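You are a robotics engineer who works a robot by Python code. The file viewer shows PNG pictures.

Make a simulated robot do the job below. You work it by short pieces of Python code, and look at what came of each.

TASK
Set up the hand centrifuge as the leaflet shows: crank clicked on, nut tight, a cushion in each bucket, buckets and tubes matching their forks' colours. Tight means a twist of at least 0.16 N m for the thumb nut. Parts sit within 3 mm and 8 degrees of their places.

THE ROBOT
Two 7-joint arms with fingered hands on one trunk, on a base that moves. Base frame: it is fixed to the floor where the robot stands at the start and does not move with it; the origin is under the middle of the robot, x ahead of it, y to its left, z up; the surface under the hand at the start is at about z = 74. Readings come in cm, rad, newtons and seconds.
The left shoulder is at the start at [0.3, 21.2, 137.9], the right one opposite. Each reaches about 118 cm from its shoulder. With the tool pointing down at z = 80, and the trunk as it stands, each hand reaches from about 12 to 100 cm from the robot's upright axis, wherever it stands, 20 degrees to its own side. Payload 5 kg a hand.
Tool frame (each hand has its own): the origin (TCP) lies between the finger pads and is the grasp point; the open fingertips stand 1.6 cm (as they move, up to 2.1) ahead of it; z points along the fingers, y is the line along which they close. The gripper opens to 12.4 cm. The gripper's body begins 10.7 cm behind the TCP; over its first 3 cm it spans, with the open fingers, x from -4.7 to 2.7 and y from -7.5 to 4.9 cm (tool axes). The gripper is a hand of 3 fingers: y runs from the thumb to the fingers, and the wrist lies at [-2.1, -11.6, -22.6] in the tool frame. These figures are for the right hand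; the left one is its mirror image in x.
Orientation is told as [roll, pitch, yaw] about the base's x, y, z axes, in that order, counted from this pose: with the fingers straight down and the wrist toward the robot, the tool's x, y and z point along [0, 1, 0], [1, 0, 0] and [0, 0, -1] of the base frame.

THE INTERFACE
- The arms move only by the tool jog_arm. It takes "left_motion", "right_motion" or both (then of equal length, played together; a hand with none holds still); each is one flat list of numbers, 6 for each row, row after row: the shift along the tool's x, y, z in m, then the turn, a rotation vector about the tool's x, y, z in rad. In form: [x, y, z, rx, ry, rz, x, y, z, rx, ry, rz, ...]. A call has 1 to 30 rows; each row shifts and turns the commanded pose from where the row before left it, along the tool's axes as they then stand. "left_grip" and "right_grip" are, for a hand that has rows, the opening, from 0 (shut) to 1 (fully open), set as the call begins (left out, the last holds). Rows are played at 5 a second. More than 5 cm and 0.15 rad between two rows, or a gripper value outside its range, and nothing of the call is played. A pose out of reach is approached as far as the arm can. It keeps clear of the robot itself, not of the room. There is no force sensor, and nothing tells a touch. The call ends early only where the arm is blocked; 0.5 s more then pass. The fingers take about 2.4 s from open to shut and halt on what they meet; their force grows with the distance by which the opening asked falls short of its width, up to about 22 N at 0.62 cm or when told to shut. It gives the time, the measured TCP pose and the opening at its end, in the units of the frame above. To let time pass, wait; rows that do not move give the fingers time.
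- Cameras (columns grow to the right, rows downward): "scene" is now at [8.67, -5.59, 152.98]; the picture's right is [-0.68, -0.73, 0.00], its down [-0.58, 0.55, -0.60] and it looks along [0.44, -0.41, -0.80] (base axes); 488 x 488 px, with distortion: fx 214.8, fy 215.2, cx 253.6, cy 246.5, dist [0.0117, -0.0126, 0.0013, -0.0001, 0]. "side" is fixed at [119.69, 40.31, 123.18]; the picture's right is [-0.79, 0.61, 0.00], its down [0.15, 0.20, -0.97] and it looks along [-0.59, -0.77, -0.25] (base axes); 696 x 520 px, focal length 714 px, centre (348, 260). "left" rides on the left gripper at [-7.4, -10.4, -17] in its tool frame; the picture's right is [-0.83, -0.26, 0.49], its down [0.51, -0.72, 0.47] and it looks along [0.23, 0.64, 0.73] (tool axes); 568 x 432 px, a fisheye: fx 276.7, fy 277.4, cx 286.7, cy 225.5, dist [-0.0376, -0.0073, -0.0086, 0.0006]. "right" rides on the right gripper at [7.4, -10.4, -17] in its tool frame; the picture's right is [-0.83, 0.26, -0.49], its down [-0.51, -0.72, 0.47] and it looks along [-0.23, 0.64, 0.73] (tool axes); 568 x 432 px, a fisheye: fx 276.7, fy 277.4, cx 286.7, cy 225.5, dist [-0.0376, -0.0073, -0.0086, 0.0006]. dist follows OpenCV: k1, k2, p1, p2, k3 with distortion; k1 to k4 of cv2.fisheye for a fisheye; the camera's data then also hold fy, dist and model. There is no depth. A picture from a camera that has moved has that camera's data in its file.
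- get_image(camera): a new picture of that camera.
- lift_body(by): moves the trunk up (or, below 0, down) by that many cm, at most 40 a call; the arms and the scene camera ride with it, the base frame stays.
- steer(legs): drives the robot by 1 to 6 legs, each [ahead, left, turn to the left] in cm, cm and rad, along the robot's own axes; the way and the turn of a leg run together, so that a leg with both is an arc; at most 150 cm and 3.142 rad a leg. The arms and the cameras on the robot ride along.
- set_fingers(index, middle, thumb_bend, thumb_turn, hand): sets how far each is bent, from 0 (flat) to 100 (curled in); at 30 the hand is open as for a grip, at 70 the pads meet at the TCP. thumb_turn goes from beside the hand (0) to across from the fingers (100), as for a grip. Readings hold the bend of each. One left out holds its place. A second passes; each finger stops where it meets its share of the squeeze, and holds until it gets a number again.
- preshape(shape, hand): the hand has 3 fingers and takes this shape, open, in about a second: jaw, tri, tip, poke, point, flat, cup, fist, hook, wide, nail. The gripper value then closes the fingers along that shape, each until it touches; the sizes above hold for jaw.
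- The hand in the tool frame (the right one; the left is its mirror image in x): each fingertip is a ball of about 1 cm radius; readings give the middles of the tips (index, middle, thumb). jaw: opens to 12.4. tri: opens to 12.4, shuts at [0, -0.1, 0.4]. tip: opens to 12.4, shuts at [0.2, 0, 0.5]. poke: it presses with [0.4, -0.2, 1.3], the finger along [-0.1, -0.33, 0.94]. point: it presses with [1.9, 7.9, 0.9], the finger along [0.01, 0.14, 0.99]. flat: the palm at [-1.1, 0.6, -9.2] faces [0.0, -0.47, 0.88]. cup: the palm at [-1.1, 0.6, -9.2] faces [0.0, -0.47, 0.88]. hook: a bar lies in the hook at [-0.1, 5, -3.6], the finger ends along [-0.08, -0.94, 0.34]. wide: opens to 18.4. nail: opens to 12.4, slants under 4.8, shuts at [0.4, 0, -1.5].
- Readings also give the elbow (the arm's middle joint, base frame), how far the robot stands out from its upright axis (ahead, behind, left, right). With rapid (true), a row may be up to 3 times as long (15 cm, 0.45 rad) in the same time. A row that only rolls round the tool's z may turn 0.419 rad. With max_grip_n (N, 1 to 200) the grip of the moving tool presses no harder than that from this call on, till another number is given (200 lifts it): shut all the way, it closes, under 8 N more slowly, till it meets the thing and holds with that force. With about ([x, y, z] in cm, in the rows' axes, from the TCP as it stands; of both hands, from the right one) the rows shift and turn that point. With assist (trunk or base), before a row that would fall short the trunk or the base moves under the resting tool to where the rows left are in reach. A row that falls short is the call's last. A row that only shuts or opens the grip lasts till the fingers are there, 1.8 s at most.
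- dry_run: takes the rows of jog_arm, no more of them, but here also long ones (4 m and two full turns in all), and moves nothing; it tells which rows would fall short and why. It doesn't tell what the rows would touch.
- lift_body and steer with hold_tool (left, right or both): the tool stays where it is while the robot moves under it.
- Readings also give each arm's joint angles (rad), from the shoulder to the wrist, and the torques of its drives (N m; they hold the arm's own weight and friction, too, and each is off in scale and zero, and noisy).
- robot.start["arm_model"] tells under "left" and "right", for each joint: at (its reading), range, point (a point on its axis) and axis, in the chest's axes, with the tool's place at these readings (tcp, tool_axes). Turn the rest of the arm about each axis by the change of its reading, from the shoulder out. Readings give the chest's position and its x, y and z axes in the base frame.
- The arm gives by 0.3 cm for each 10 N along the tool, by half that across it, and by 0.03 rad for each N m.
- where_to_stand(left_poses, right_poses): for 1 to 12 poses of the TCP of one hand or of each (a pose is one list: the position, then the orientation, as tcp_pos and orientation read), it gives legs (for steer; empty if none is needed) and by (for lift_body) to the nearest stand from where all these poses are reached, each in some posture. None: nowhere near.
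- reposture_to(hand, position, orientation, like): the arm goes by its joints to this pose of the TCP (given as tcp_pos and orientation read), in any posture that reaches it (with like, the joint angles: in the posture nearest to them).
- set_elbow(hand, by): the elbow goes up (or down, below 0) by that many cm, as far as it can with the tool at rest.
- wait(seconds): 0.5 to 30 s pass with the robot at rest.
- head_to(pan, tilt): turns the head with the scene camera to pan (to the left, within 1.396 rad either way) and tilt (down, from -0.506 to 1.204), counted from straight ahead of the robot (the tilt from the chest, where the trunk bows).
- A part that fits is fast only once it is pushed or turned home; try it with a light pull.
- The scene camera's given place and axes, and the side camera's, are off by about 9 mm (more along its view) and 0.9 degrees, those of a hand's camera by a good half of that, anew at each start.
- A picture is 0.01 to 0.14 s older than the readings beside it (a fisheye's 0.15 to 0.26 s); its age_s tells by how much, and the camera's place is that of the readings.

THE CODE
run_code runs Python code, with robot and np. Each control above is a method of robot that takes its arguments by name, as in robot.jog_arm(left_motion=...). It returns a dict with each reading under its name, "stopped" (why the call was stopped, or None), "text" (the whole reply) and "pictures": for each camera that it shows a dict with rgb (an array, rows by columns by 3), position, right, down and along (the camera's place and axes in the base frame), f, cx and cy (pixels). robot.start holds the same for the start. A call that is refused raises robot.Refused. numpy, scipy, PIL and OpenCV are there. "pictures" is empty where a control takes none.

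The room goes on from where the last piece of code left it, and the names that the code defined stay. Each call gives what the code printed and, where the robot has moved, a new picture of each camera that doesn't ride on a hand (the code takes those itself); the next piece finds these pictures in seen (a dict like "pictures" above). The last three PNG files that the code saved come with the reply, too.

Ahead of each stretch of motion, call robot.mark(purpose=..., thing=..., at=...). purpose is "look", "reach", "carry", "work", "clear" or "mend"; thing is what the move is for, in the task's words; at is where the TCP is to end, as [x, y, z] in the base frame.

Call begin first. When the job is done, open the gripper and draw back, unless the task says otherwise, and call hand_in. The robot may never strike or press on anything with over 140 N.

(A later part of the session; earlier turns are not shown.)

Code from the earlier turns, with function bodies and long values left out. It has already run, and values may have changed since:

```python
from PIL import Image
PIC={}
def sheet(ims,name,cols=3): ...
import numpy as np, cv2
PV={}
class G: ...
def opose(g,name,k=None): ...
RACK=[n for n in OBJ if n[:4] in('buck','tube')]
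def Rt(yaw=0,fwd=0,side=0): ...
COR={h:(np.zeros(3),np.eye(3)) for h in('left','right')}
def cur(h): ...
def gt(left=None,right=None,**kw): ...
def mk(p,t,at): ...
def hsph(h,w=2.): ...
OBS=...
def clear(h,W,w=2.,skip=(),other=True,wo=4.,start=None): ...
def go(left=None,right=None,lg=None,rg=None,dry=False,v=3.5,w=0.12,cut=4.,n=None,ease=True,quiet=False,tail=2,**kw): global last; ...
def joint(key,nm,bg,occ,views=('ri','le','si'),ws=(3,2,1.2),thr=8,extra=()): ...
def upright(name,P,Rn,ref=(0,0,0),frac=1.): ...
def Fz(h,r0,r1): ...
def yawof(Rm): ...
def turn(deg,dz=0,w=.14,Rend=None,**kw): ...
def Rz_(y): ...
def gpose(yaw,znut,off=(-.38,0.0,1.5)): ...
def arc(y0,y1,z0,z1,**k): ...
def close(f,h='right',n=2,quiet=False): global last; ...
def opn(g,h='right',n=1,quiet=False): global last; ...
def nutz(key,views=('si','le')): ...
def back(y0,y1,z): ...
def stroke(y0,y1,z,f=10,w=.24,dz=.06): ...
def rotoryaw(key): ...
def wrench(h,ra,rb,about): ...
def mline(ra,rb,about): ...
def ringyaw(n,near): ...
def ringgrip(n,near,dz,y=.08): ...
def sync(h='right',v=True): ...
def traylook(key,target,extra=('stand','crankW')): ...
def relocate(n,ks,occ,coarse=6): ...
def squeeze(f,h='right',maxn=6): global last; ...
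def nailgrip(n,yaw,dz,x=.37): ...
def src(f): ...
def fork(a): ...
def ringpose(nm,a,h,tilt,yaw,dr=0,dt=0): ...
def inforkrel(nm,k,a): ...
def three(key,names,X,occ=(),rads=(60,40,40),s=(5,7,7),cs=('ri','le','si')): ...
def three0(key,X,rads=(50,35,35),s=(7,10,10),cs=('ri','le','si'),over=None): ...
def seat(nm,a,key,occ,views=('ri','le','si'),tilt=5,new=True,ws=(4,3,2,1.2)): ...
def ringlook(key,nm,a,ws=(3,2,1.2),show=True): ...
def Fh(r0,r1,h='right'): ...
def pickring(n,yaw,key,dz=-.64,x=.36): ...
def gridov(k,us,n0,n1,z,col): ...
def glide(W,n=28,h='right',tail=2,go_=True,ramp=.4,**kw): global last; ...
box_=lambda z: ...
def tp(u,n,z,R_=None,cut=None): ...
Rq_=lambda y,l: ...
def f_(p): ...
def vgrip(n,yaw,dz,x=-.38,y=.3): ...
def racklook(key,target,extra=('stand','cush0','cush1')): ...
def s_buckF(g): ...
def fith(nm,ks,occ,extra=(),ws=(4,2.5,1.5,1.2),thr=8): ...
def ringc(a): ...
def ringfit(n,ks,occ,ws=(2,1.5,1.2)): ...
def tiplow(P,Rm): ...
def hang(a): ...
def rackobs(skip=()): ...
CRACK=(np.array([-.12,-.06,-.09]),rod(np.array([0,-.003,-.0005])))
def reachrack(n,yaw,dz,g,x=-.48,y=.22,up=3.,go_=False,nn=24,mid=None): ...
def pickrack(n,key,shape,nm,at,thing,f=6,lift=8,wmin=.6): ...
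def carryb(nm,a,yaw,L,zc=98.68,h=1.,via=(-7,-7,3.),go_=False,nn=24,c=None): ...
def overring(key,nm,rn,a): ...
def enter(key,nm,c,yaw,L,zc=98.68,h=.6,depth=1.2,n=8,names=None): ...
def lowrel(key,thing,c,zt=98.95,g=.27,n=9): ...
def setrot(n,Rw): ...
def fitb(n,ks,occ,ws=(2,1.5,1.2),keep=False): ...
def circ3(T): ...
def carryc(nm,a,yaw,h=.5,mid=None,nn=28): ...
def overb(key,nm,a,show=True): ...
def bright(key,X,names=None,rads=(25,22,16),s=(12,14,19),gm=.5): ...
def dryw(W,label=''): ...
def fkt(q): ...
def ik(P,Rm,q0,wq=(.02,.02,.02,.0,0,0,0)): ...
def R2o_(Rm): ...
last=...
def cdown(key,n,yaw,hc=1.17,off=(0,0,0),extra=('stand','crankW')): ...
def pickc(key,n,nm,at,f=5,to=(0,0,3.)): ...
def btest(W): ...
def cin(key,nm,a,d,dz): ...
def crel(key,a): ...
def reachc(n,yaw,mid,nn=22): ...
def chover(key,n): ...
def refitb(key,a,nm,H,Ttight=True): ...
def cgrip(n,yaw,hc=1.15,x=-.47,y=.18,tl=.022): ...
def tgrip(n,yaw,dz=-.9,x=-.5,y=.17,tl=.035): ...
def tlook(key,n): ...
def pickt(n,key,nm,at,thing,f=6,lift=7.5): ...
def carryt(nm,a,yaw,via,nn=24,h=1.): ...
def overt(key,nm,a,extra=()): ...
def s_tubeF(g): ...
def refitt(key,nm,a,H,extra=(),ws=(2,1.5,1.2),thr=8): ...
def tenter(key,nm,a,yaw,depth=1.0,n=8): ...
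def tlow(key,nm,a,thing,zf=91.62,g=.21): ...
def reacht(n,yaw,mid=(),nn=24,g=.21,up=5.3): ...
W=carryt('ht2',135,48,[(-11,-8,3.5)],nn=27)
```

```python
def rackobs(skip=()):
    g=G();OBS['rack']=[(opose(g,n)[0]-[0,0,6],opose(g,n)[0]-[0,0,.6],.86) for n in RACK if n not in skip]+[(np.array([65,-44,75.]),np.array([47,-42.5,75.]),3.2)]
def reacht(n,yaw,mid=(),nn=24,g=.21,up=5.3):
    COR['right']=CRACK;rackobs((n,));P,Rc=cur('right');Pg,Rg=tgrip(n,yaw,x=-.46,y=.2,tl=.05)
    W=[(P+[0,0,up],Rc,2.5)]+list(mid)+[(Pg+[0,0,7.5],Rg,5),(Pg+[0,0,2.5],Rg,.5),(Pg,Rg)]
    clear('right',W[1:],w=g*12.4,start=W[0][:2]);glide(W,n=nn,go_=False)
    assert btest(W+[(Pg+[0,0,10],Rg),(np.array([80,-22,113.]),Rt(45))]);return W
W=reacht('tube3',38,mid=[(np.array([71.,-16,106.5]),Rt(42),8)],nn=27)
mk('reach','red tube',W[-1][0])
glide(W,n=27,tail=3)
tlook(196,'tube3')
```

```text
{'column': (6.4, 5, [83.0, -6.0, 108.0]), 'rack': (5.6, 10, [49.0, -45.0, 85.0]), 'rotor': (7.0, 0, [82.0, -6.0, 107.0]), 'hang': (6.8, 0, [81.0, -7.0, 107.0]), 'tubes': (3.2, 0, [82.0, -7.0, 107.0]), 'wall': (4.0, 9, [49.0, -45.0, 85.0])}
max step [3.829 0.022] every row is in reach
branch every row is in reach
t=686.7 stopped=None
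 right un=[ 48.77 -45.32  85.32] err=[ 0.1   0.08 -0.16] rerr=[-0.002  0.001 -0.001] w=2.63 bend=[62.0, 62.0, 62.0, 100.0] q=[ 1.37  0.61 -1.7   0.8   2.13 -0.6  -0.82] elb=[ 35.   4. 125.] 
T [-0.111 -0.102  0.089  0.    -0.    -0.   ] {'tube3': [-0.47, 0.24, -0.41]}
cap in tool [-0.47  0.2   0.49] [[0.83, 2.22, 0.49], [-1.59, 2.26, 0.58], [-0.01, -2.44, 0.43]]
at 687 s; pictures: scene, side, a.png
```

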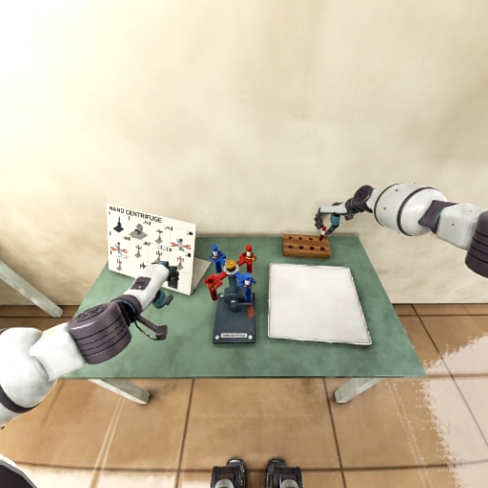

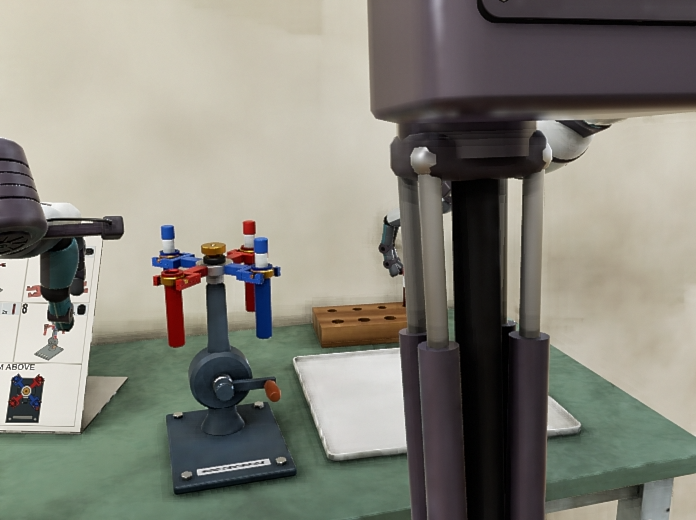

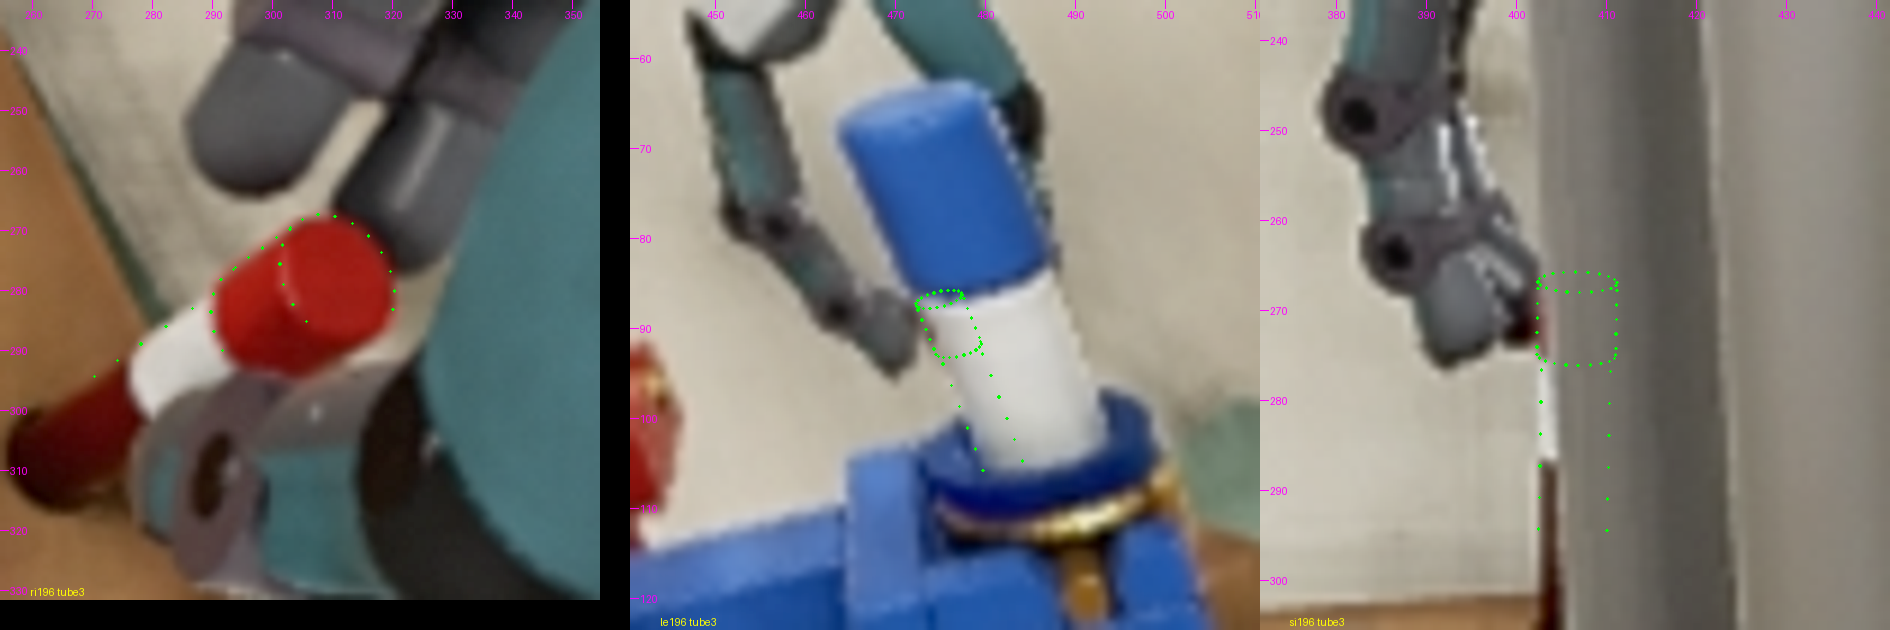

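```python
import inspect
print(cur('right'), cur('left'))
```

```text
(array([ 48.556, -45.462,  85.389]), array([[ 0.788,  0.615,  0.031],
       [ 0.616, -0.787, -0.039],
       [ 0.   ,  0.05 , -0.999]])) (array([106.5,  -5.5,  96.5]), array([[ 0.999, -0.047, -0.022],
       [-0.052, -0.905, -0.422],
       [-0.   ,  0.423, -0.906]]))
at 687 s; pictures: none, as the robot has not moved
```

```python
H=pickt('tube3',197,'ht3',[94.5,-5.6,102.2],'red tube')
fith('ht3',['ri197'],[H],ws=(3,2,1.5,1.2),thr=6)
X=cur('right')[0]-[0,0,4]
sheet(three(197,['ht3'],X,occ=[H],rads=(80,60,60),s=(4,5,5)),'a.png',3)
```

```text
squeeze [0.62, 0.63] 689.1 [[0.94, 0.61, 0.39], [-1.62, 1.42, 0.55], [0.12, -1.48, 0.3]]
circle [-0.65  0.03] 1.69
sync [-0.03  0.04 -0.05] [-0. -0. -0.] 0.08
t=691.4 stopped=None
 right un=[ 48.66 -45.36  93.  ] err=[0.02 0.   0.07] rerr=[-0.001  0.001 -0.001] w=0.60 bend=[71.0, 67.0, 67.0, 100.0] q=[ 1.5   0.68 -1.78  0.95  2.09 -0.61 -0.68] elb=[ 32.   4. 130.] 
[[0.94, 0.61, 0.39], [-1.63, 1.51, 0.43], [0.12, -1.48, 0.3]] (array([-0.7 ,  0.05]), 1.73)
ht3 [-0.853  0.231 -0.419  0.009  0.033  0.   ] [0.05  0.061 0.074 0.005 0.005 0.   ] axis [-0.035  0.057 -0.998] [] [('ri197', 28, 0.19)]
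at 691 s; pictures: scene, side, a.png
```

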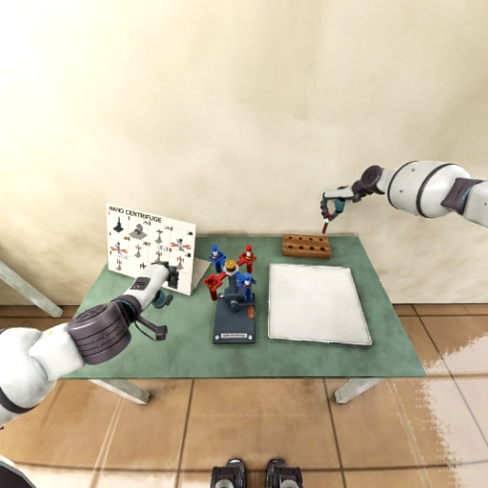

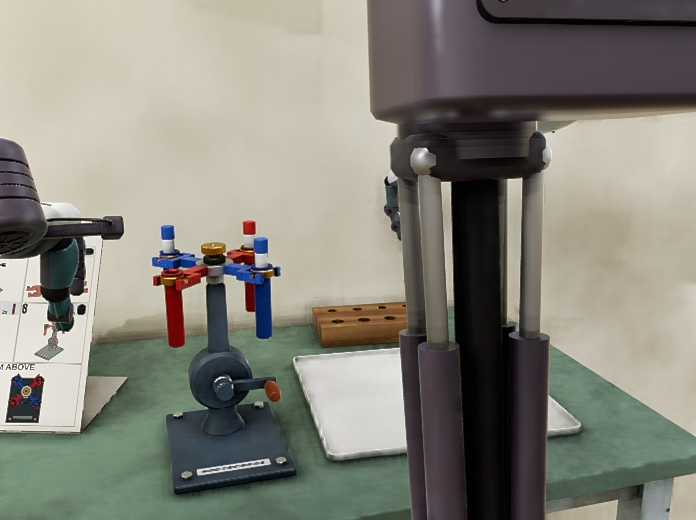

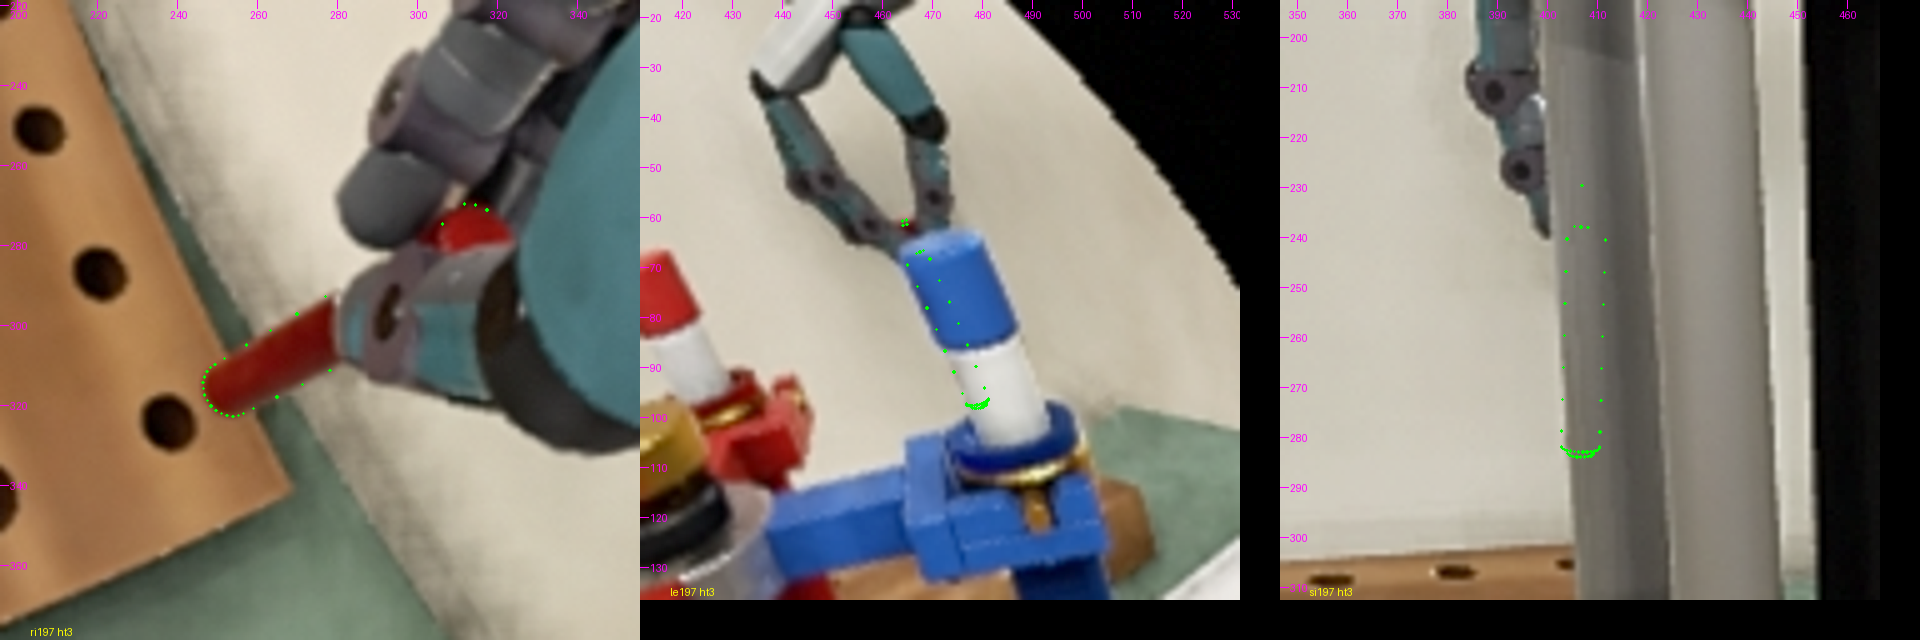

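```python
for yaw in (45,52):
    print(yaw)
    W=carryt('ht3',45,yaw,[(-20,-8,6.5),(-5,0,5.8)],nn=27)
    print([np.round(w[0],1) for w in W])
```

```text
45
{'wall': (4.1, 9, [49.0, -45.0, 93.0]), 'other': (7.3, 0, [95.0, -5.0, 111.0])}
max step [4.277 0.013] every row is in reach
foot {'rotor': 3.7, 'column': 5.1, 'hang': 3.1, 'rack': 4.1, 'tubes': 3.4}
branch every row is in reach
True
[array([ 49.6, -43.4, 100.8]), array([ 74.7, -13.3, 117.2]), array([ 89.7,  -5.3, 116.5]), array([ 94.7,  -5.3, 113.1]), array([ 94.7,  -5.3, 110.7])]
52
{'wall': (4.1, 9, [49.0, -45.0, 93.0]), 'other': (7.3, 0, [95.0, -5.0, 111.0])}
max step [4.278 0.025] every row is in reach
foot {'rotor': 3.7, 'column': 5.1, 'hang': 3.1, 'rack': 4.1, 'tubes': 3.4}
branch every row is in reach
True
[array([ 49.6, -43.4, 100.8]), array([ 74.6, -13.3, 117.2]), array([ 89.6,  -5.3, 116.5]), array([ 94.6,  -5.3, 113.1]), array([ 94.6,  -5.3, 110.7])]
at 691 s; pictures: scene, side
```

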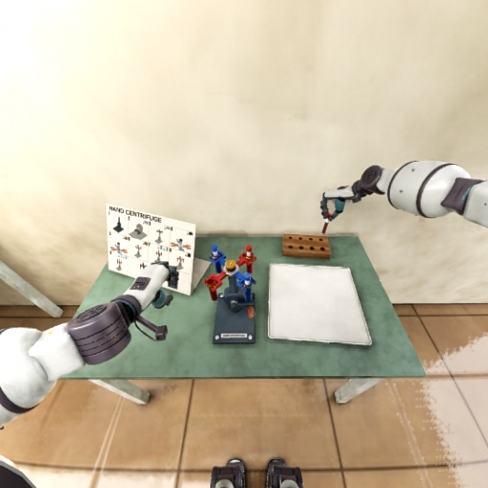

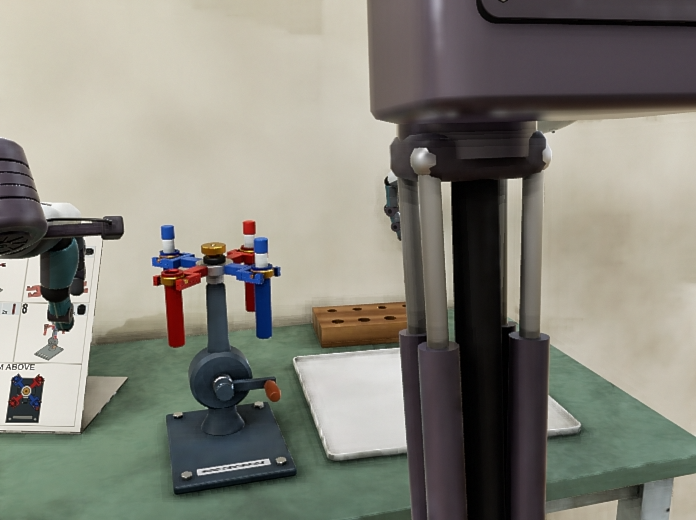

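```python
c=opose(G(),'bFL')[0]
for yaw in (40,45,52,58):
    Ph,Rh=upright('ht3',c+[0,0,1],Rt(yaw),ref=(0,0,-PV['tl']))
    print(yaw,end=' ');clear('right',[(Ph-[0,0,8.5],Rh)],w=2.6,start=(Ph,Rh))
```

```text
40 {'column': (4.7, 5, [95.0, -5.0, 102.0]), 'rotor': (1.8, 10, [95.0, -5.0, 102.0]), 'hang': (1.9, 10, [95.0, -5.0, 102.0]), 'tubes': (6.9, 6, [95.0, -5.0, 102.0]), 'other': (5.3, 3, [95.0, -5.0, 102.0])}
45 {'column': (4.9, 5, [95.0, -5.0, 102.0]), 'rotor': (1.8, 10, [95.0, -5.0, 102.0]), 'hang': (1.9, 10, [95.0, -5.0, 102.0]), 'tubes': (7.0, 6, [95.0, -5.0, 102.0]), 'other': (5.2, 3, [95.0, -5.0, 102.0])}
52 {'column': (5.1, 5, [95.0, -5.0, 102.0]), 'rotor': (1.8, 10, [95.0, -5.0, 102.0]), 'hang': (1.9, 10, [95.0, -5.0, 102.0]), 'tubes': (6.9, 11, [95.0, -5.0, 102.0]), 'other': (5.1, 3, [95.0, -5.0, 102.0])}
58 {'column': (5.3, 5, [95.0, -5.0, 102.0]), 'rotor': (1.8, 10, [95.0, -5.0, 102.0]), 'hang': (1.9, 10, [95.0, -5.0, 102.0]), 'tubes': (6.6, 11, [95.0, -5.0, 102.0]), 'other': (5.0, 3, [95.0, -5.0, 102.0])}
at 691 s; pictures: none, as the robot has not moved
```

```python
yaw=48
W=carryt('ht3',45,yaw,[(-20,-8,6.5),(-5,0,5.8)],nn=27)
glide(W,n=27,tail=3)
H=overt(198,'ht3',45)
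```

```text
{'wall': (4.1, 9, [49.0, -45.0, 93.0]), 'other': (7.3, 0, [95.0, -5.0, 111.0])}
max step [4.273 0.018] every row is in reach
foot {'rotor': 3.7, 'column': 5.1, 'hang': 3.1, 'rack': 4.1, 'tubes': 3.4}
branch every row is in reach
True
t=697.9 stopped=None
 right un=[ 94.73  -5.27 110.8 ] err=[0.05 0.02 0.03] rerr=[-0.003 -0.001 -0.003] w=0.37 bend=[71.0, 67.0, 68.0, 100.0] q=[ 1.91  0.43 -1.92  2.22  0.86 -0.93  1.25] elb=[ 42.  -1. 147.] 
ht3 [-0.729  0.08  -0.438 -0.018  0.011  0.   ] T [ 0.082  0.054  0.014 -0.001  0.002  0.004] [('ri', 28, 0.65), ('le', 49, 0.26), ('si', 45, 0.36)]
foot [ 94.39  -6.24 100.35] axis [-0.005  0.041  0.999] mouth [94.24 -6.08 99.25] diff [ 0.15 -0.16  1.1 ] tl 10.89
at 698 s; pictures: scene, side, a.png
```

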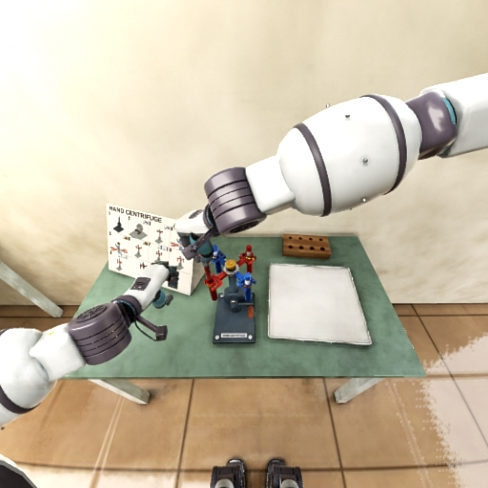

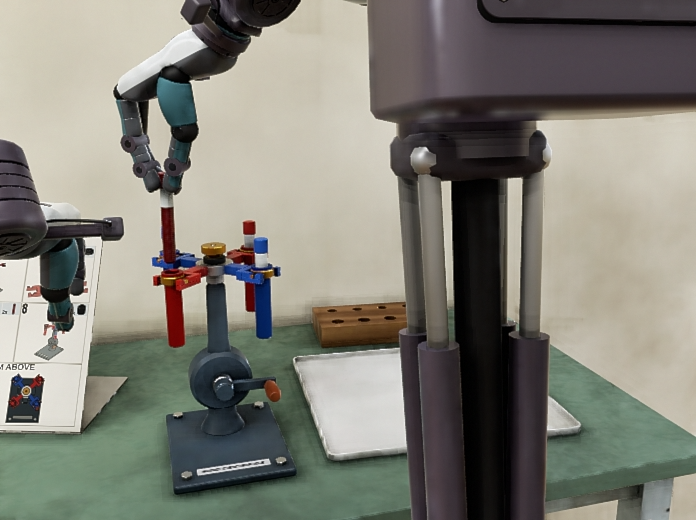

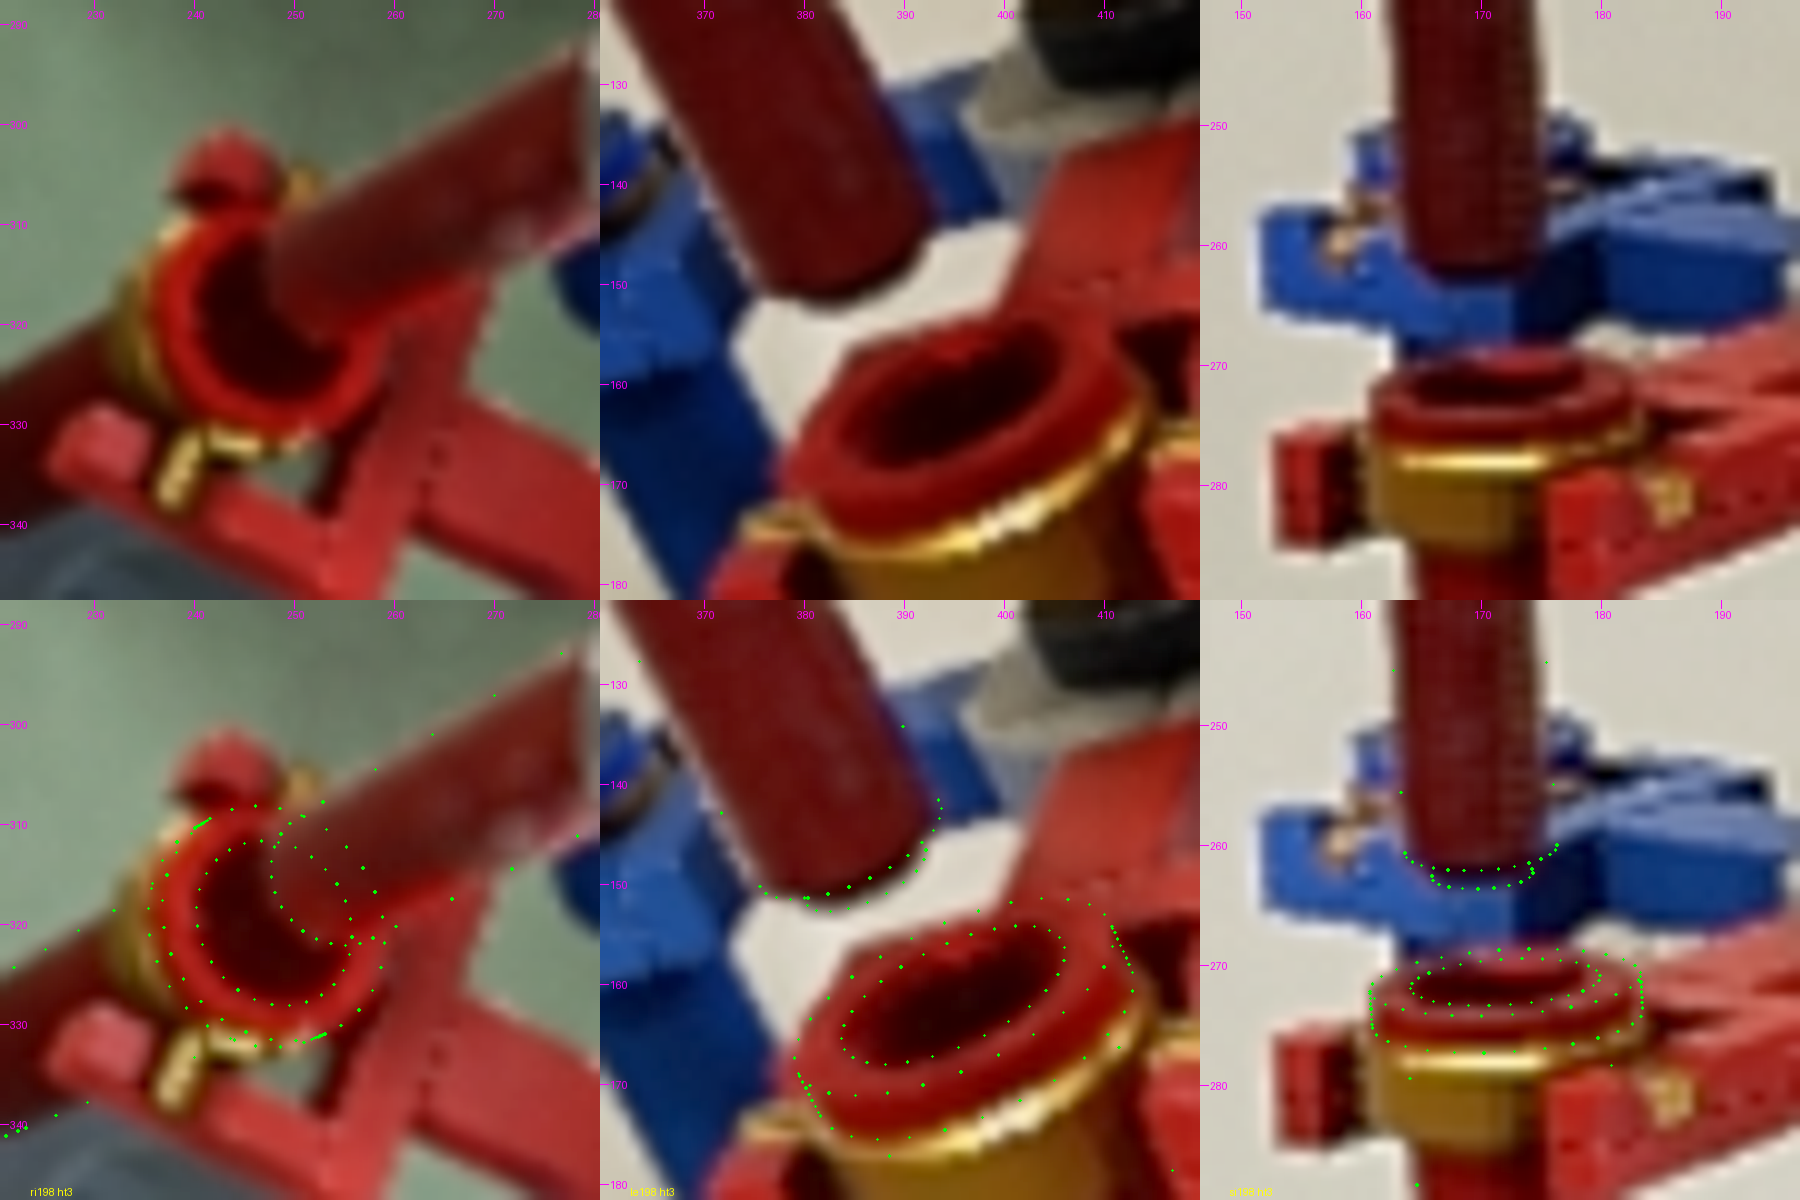

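```python
print(last['right_fingertips'],circ3(last['right_fingertips']))
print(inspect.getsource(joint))
refitt(198,'ht3',45,H)
X=cur('right')[0]-[0,0,5]
sheet(three0(198,X,rads=(70,90,60),s=(4.5,3.5,5))+three(198,['ht3'],X,occ=[H],rads=(70,90,60),s=(4.5,3.5,5)),'b.png',3)
```

```text
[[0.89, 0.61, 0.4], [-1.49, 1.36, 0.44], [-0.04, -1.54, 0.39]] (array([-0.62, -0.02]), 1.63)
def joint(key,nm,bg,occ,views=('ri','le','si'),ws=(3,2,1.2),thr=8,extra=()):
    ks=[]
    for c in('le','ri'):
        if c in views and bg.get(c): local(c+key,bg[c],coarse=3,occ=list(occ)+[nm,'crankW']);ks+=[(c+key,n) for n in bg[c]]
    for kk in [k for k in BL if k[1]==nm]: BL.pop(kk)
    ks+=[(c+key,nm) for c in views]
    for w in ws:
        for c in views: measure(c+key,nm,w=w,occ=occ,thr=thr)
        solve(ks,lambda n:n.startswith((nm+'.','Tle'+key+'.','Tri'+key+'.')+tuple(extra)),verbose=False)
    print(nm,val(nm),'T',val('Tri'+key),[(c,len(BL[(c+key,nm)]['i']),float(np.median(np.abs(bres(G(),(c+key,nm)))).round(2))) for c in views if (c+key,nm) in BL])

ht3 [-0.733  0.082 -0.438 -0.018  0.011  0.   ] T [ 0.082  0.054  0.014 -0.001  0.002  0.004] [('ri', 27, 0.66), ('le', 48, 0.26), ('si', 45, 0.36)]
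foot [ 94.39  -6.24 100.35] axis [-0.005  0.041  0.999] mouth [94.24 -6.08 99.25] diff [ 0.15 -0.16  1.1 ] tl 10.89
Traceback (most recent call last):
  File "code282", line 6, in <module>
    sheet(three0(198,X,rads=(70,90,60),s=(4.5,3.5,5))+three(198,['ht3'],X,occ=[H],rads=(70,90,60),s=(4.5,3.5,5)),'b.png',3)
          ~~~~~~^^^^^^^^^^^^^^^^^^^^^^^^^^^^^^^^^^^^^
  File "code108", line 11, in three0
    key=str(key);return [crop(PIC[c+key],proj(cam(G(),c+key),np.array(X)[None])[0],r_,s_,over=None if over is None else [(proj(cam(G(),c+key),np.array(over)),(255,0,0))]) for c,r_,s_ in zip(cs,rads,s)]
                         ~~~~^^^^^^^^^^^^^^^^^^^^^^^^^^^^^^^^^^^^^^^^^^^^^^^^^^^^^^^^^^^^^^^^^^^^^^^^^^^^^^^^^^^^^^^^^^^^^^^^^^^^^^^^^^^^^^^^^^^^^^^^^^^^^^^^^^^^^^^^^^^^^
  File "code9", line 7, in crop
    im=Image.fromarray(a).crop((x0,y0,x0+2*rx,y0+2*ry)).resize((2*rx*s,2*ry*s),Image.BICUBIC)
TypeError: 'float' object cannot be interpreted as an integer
at 698 s; pictures: a.png
```

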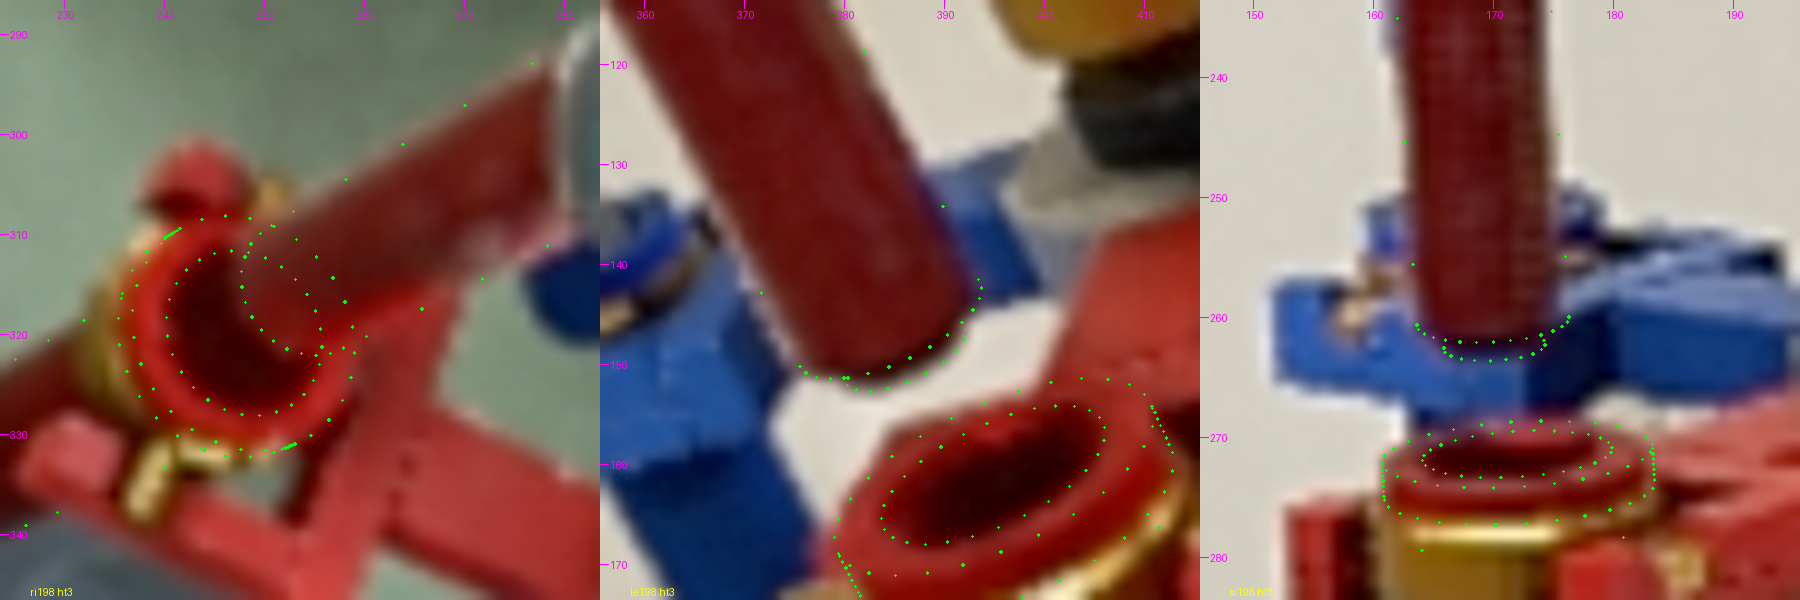

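```python
H=tenter(199,'ht3',45,48,depth=.9)
```

```text
cor right [ 0.082  0.062 -0.01 ] [-0.004  0.     0.002]
t=700.0 stopped=None
 right un=[ 94.62  -5.56 108.78] err=[ 0.03 -0.   -0.02] rerr=[-0.002  0.003 -0.001] w=0.62 bend=[71.0, 67.0, 67.0, 100.0] q=[ 1.88  0.43 -1.94  2.18  0.88 -0.89  1.22] elb=[ 43.  -1. 146.] 
[-0.5  0.5  0.6] [[0.76, 0.66, 0.42], [-1.52, 1.52, 0.46], [-0.04, -1.54, 0.39]]
at 700 s; pictures: scene, side, a.png
```

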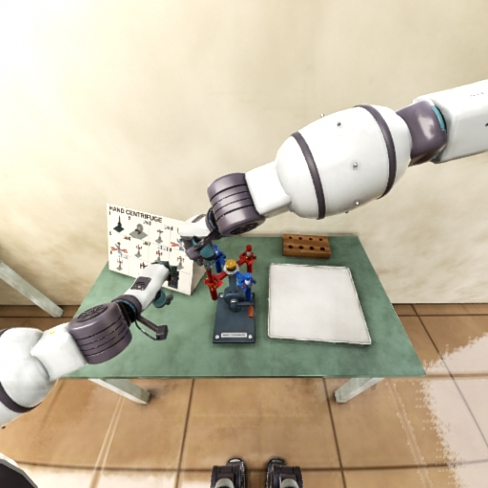

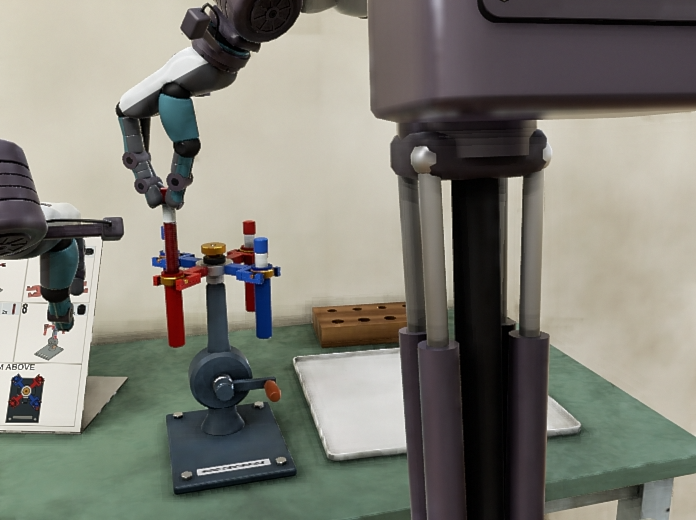

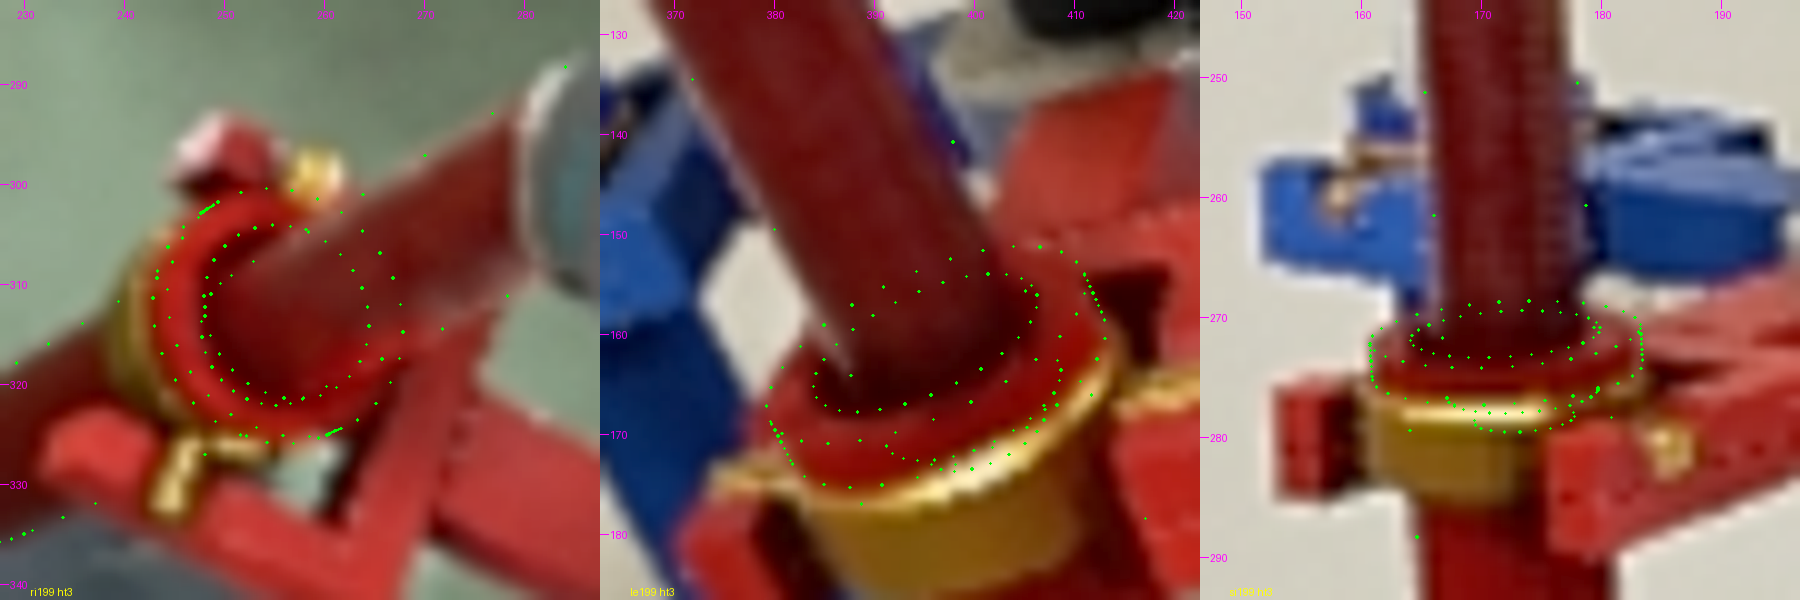

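```python
tlow(200,'ht3',45,'red tube',zf=91.85)
```

```text
t=702.5 stopped=None
 right un=[ 94.56  -5.62 102.3 ] err=[-0.04 -0.06  0.  ] rerr=[-0.002  0.003 -0.001] w=0.47 bend=[71.0, 67.0, 68.0, 100.0] q=[ 1.77  0.41 -1.99  2.15  0.74 -0.89  1.26] elb=[ 43.  -2. 141.] 
dz 6.5 [-1.5  2.1  2.4] [[0.75, 0.73, 0.49], [-1.52, 1.42, 0.5], [-0.04, -1.54, 0.39]]
t=703.9 stopped=None
 right un=[ 94.55  -5.63 102.31] err=[-0.04 -0.07  0.01] rerr=[-0.002  0.003 -0.001] w=2.34 bend=[61.0, 61.0, 63.0, 100.0] q=[ 1.78  0.41 -1.99  2.15  0.74 -0.89  1.26] elb=[ 43.  -2. 141.] 
[[0.74, 2.14, 0.56], [-1.59, 2.3, 0.48], [-0.01, -2.38, 0.48]]
sync [ 0.03 -0.01  0.03] [-0. -0.  0.] 0.1
tFL [ 94.3   -6.07 102.67] [-0.002  0.007  1.   ] [0.01  0.019 0.012] [('ri201', 25, 0.17), ('le201', 38, 0.29), ('si201', 32, 0.37)]
at 704 s; pictures: scene, side, a.png
```

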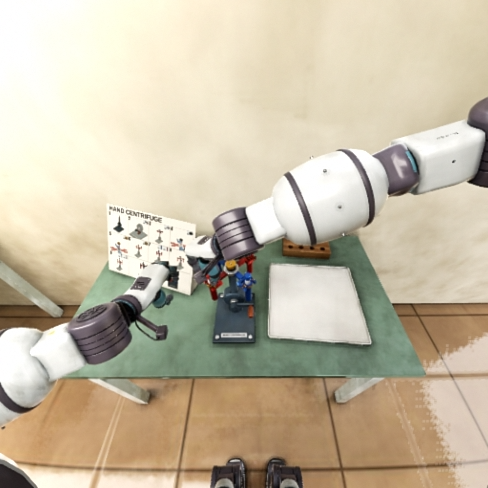

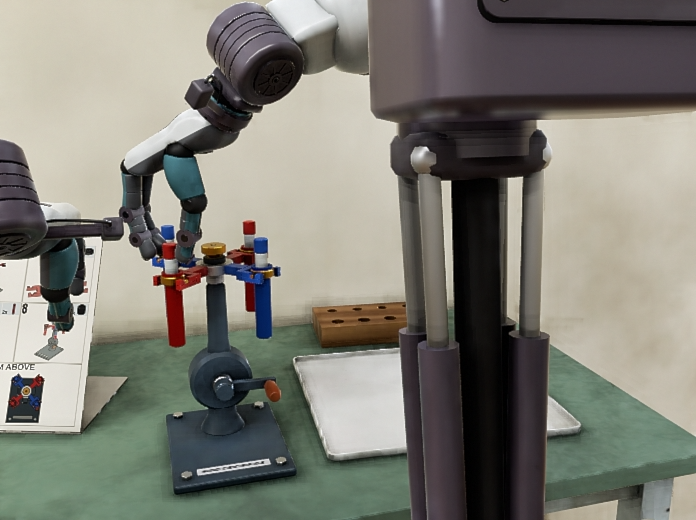

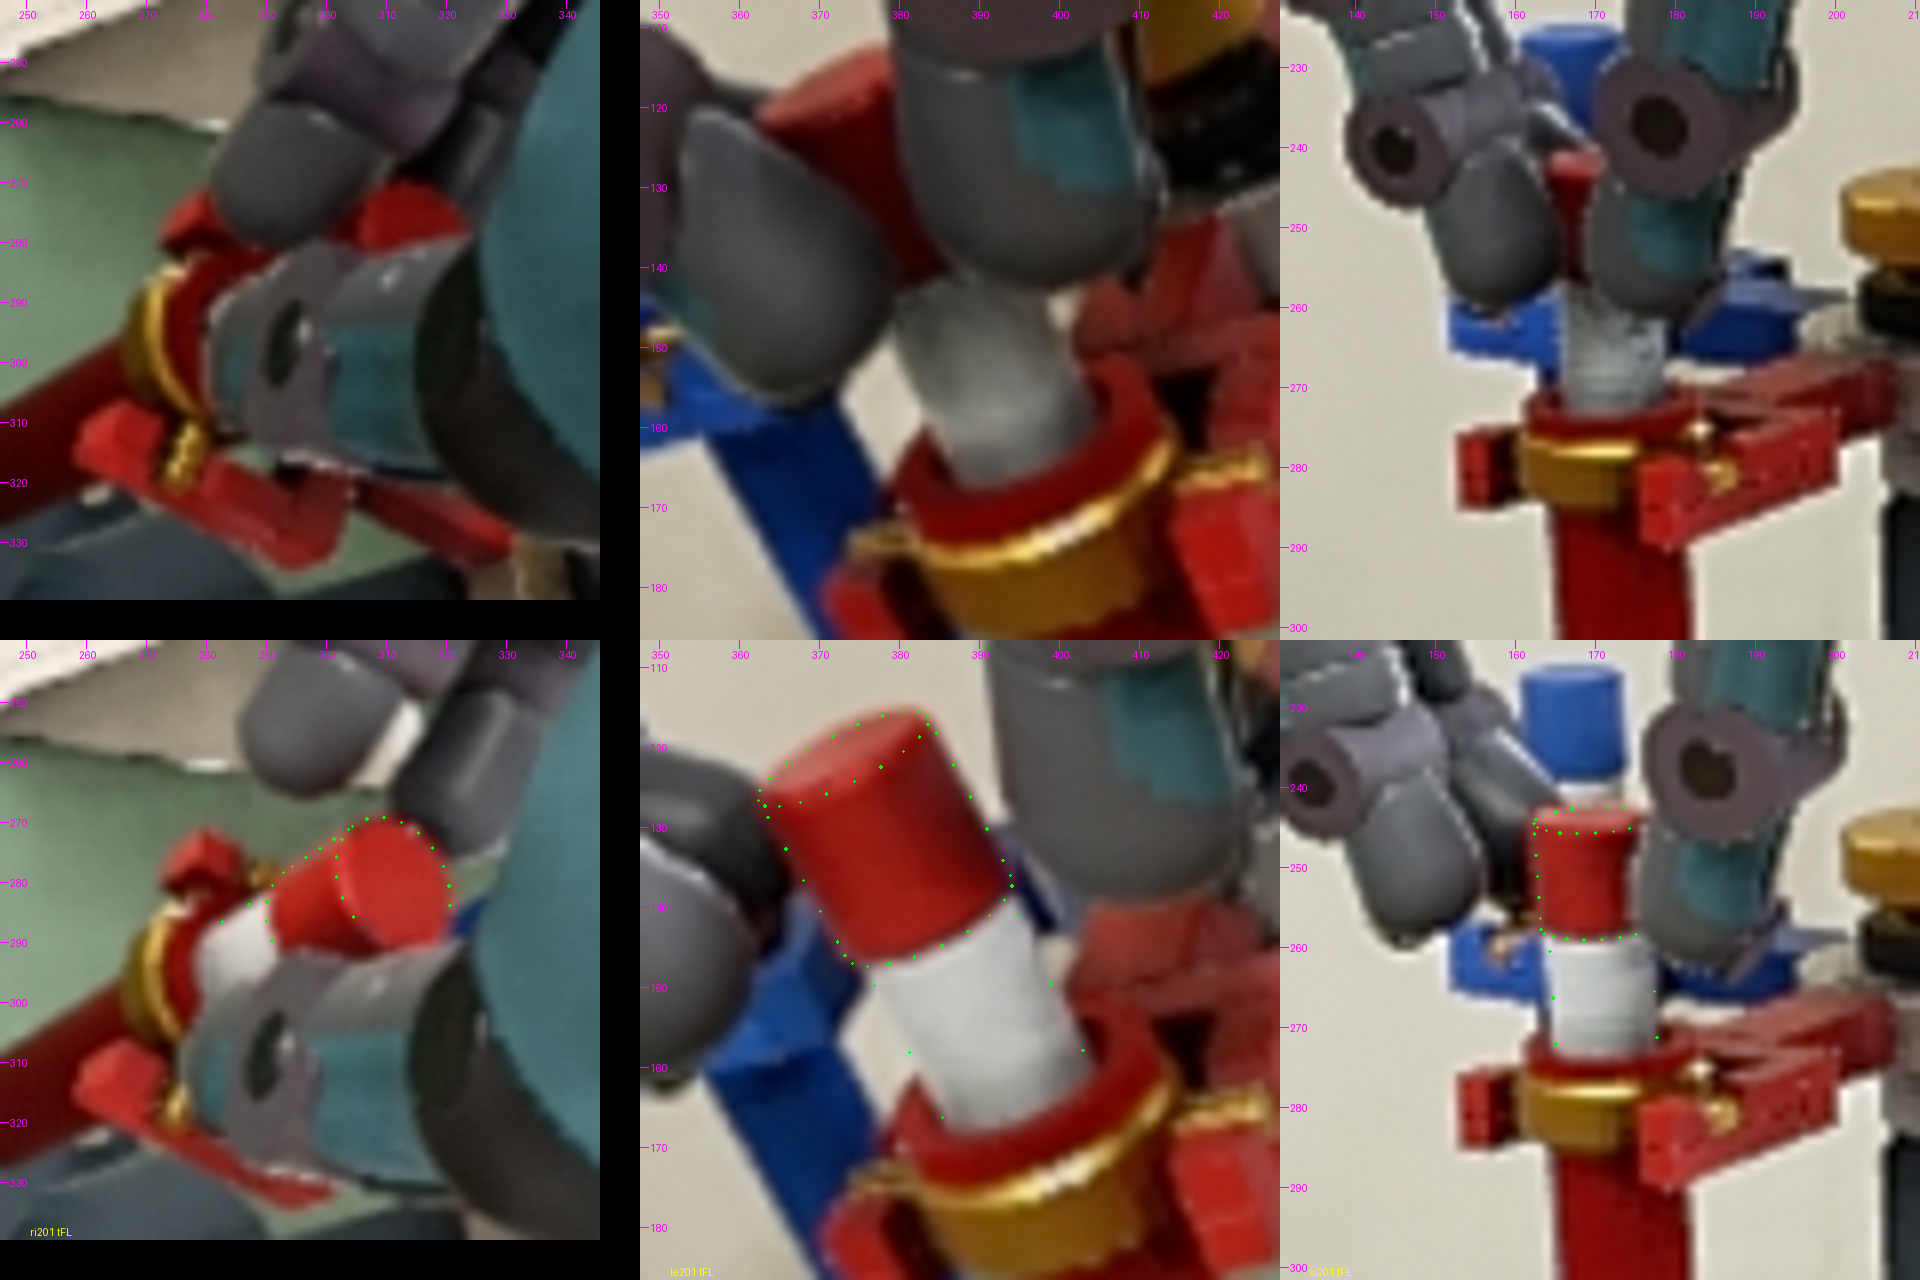

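```python
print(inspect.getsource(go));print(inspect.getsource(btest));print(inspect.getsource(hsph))
P,Rg=cur('right');Pl,Rl=cur('left')
WR=[(P+[0,0,7],Rg,2.5),(np.array([80,0,113.]),Rt(40),6),(np.array([62,6,112.]),Rt(25))]
WL=[(Pl+[2,3,3],Rl,3),(np.array([114,8,108.]),Rl)]
for w in (2.4,6,12.4):
    print(w);clear('right',WR,w=w);clear('left',WL,w=max(w,3.9),wo=w)
print(btest(WR))
gt(left=WL,right=WR,dry=True)
Image.fromarray(PIC['le201']).resize((1704,1296),Image.LANCZOS).save('b.png')
```

```text
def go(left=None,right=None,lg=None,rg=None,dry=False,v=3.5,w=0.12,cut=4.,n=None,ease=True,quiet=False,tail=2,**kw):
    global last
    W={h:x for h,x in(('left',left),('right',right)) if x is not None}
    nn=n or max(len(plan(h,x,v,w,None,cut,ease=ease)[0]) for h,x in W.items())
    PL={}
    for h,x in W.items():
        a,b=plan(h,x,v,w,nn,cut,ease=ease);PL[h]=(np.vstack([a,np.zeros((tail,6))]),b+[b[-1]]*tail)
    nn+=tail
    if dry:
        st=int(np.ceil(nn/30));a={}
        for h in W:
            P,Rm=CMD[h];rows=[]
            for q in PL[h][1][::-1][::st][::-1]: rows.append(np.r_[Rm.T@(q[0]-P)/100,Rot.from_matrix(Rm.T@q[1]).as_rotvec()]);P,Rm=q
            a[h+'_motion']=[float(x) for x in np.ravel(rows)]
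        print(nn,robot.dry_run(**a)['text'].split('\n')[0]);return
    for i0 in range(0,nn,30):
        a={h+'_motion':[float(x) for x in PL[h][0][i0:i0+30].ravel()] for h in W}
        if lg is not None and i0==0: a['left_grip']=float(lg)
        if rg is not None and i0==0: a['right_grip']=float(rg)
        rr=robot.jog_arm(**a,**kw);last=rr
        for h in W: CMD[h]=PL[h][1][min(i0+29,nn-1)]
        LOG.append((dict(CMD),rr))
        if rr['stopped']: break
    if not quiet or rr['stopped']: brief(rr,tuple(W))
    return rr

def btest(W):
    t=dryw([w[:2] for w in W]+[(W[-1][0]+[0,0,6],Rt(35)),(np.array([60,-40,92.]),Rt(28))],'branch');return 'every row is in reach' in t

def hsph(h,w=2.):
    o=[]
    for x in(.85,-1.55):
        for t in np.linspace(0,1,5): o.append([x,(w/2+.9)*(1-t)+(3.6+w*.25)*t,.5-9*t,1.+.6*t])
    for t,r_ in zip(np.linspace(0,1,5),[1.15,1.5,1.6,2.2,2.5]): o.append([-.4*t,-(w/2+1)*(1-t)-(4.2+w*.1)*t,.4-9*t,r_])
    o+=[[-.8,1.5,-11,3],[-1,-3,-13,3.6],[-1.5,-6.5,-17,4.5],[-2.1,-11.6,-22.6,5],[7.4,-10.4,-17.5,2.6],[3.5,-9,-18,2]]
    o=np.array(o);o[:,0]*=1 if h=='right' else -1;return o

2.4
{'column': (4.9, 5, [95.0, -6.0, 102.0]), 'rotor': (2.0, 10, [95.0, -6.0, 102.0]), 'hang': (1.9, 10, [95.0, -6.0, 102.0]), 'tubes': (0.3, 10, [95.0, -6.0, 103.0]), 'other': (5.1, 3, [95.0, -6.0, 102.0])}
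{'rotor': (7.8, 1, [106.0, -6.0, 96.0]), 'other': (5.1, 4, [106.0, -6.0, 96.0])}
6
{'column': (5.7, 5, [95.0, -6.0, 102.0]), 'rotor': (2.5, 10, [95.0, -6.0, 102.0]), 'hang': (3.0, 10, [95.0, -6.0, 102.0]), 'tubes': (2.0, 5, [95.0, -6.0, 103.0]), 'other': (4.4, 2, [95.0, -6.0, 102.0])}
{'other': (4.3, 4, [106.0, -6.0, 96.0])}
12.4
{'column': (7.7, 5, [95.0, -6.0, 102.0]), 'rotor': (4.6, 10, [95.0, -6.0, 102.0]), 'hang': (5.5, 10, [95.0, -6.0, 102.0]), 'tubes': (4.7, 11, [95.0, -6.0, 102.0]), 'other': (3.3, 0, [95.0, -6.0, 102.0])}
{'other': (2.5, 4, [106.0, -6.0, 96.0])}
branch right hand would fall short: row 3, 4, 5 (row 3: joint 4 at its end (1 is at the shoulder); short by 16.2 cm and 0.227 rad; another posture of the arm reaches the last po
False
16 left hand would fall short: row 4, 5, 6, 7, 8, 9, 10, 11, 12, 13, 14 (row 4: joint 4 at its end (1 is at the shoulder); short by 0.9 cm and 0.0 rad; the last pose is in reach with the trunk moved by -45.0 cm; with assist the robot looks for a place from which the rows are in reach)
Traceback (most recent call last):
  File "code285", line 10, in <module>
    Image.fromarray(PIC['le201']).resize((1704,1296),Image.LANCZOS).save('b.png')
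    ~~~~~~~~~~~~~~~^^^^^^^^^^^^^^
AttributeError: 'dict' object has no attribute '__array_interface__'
at 704 s; pictures: scene, side
```

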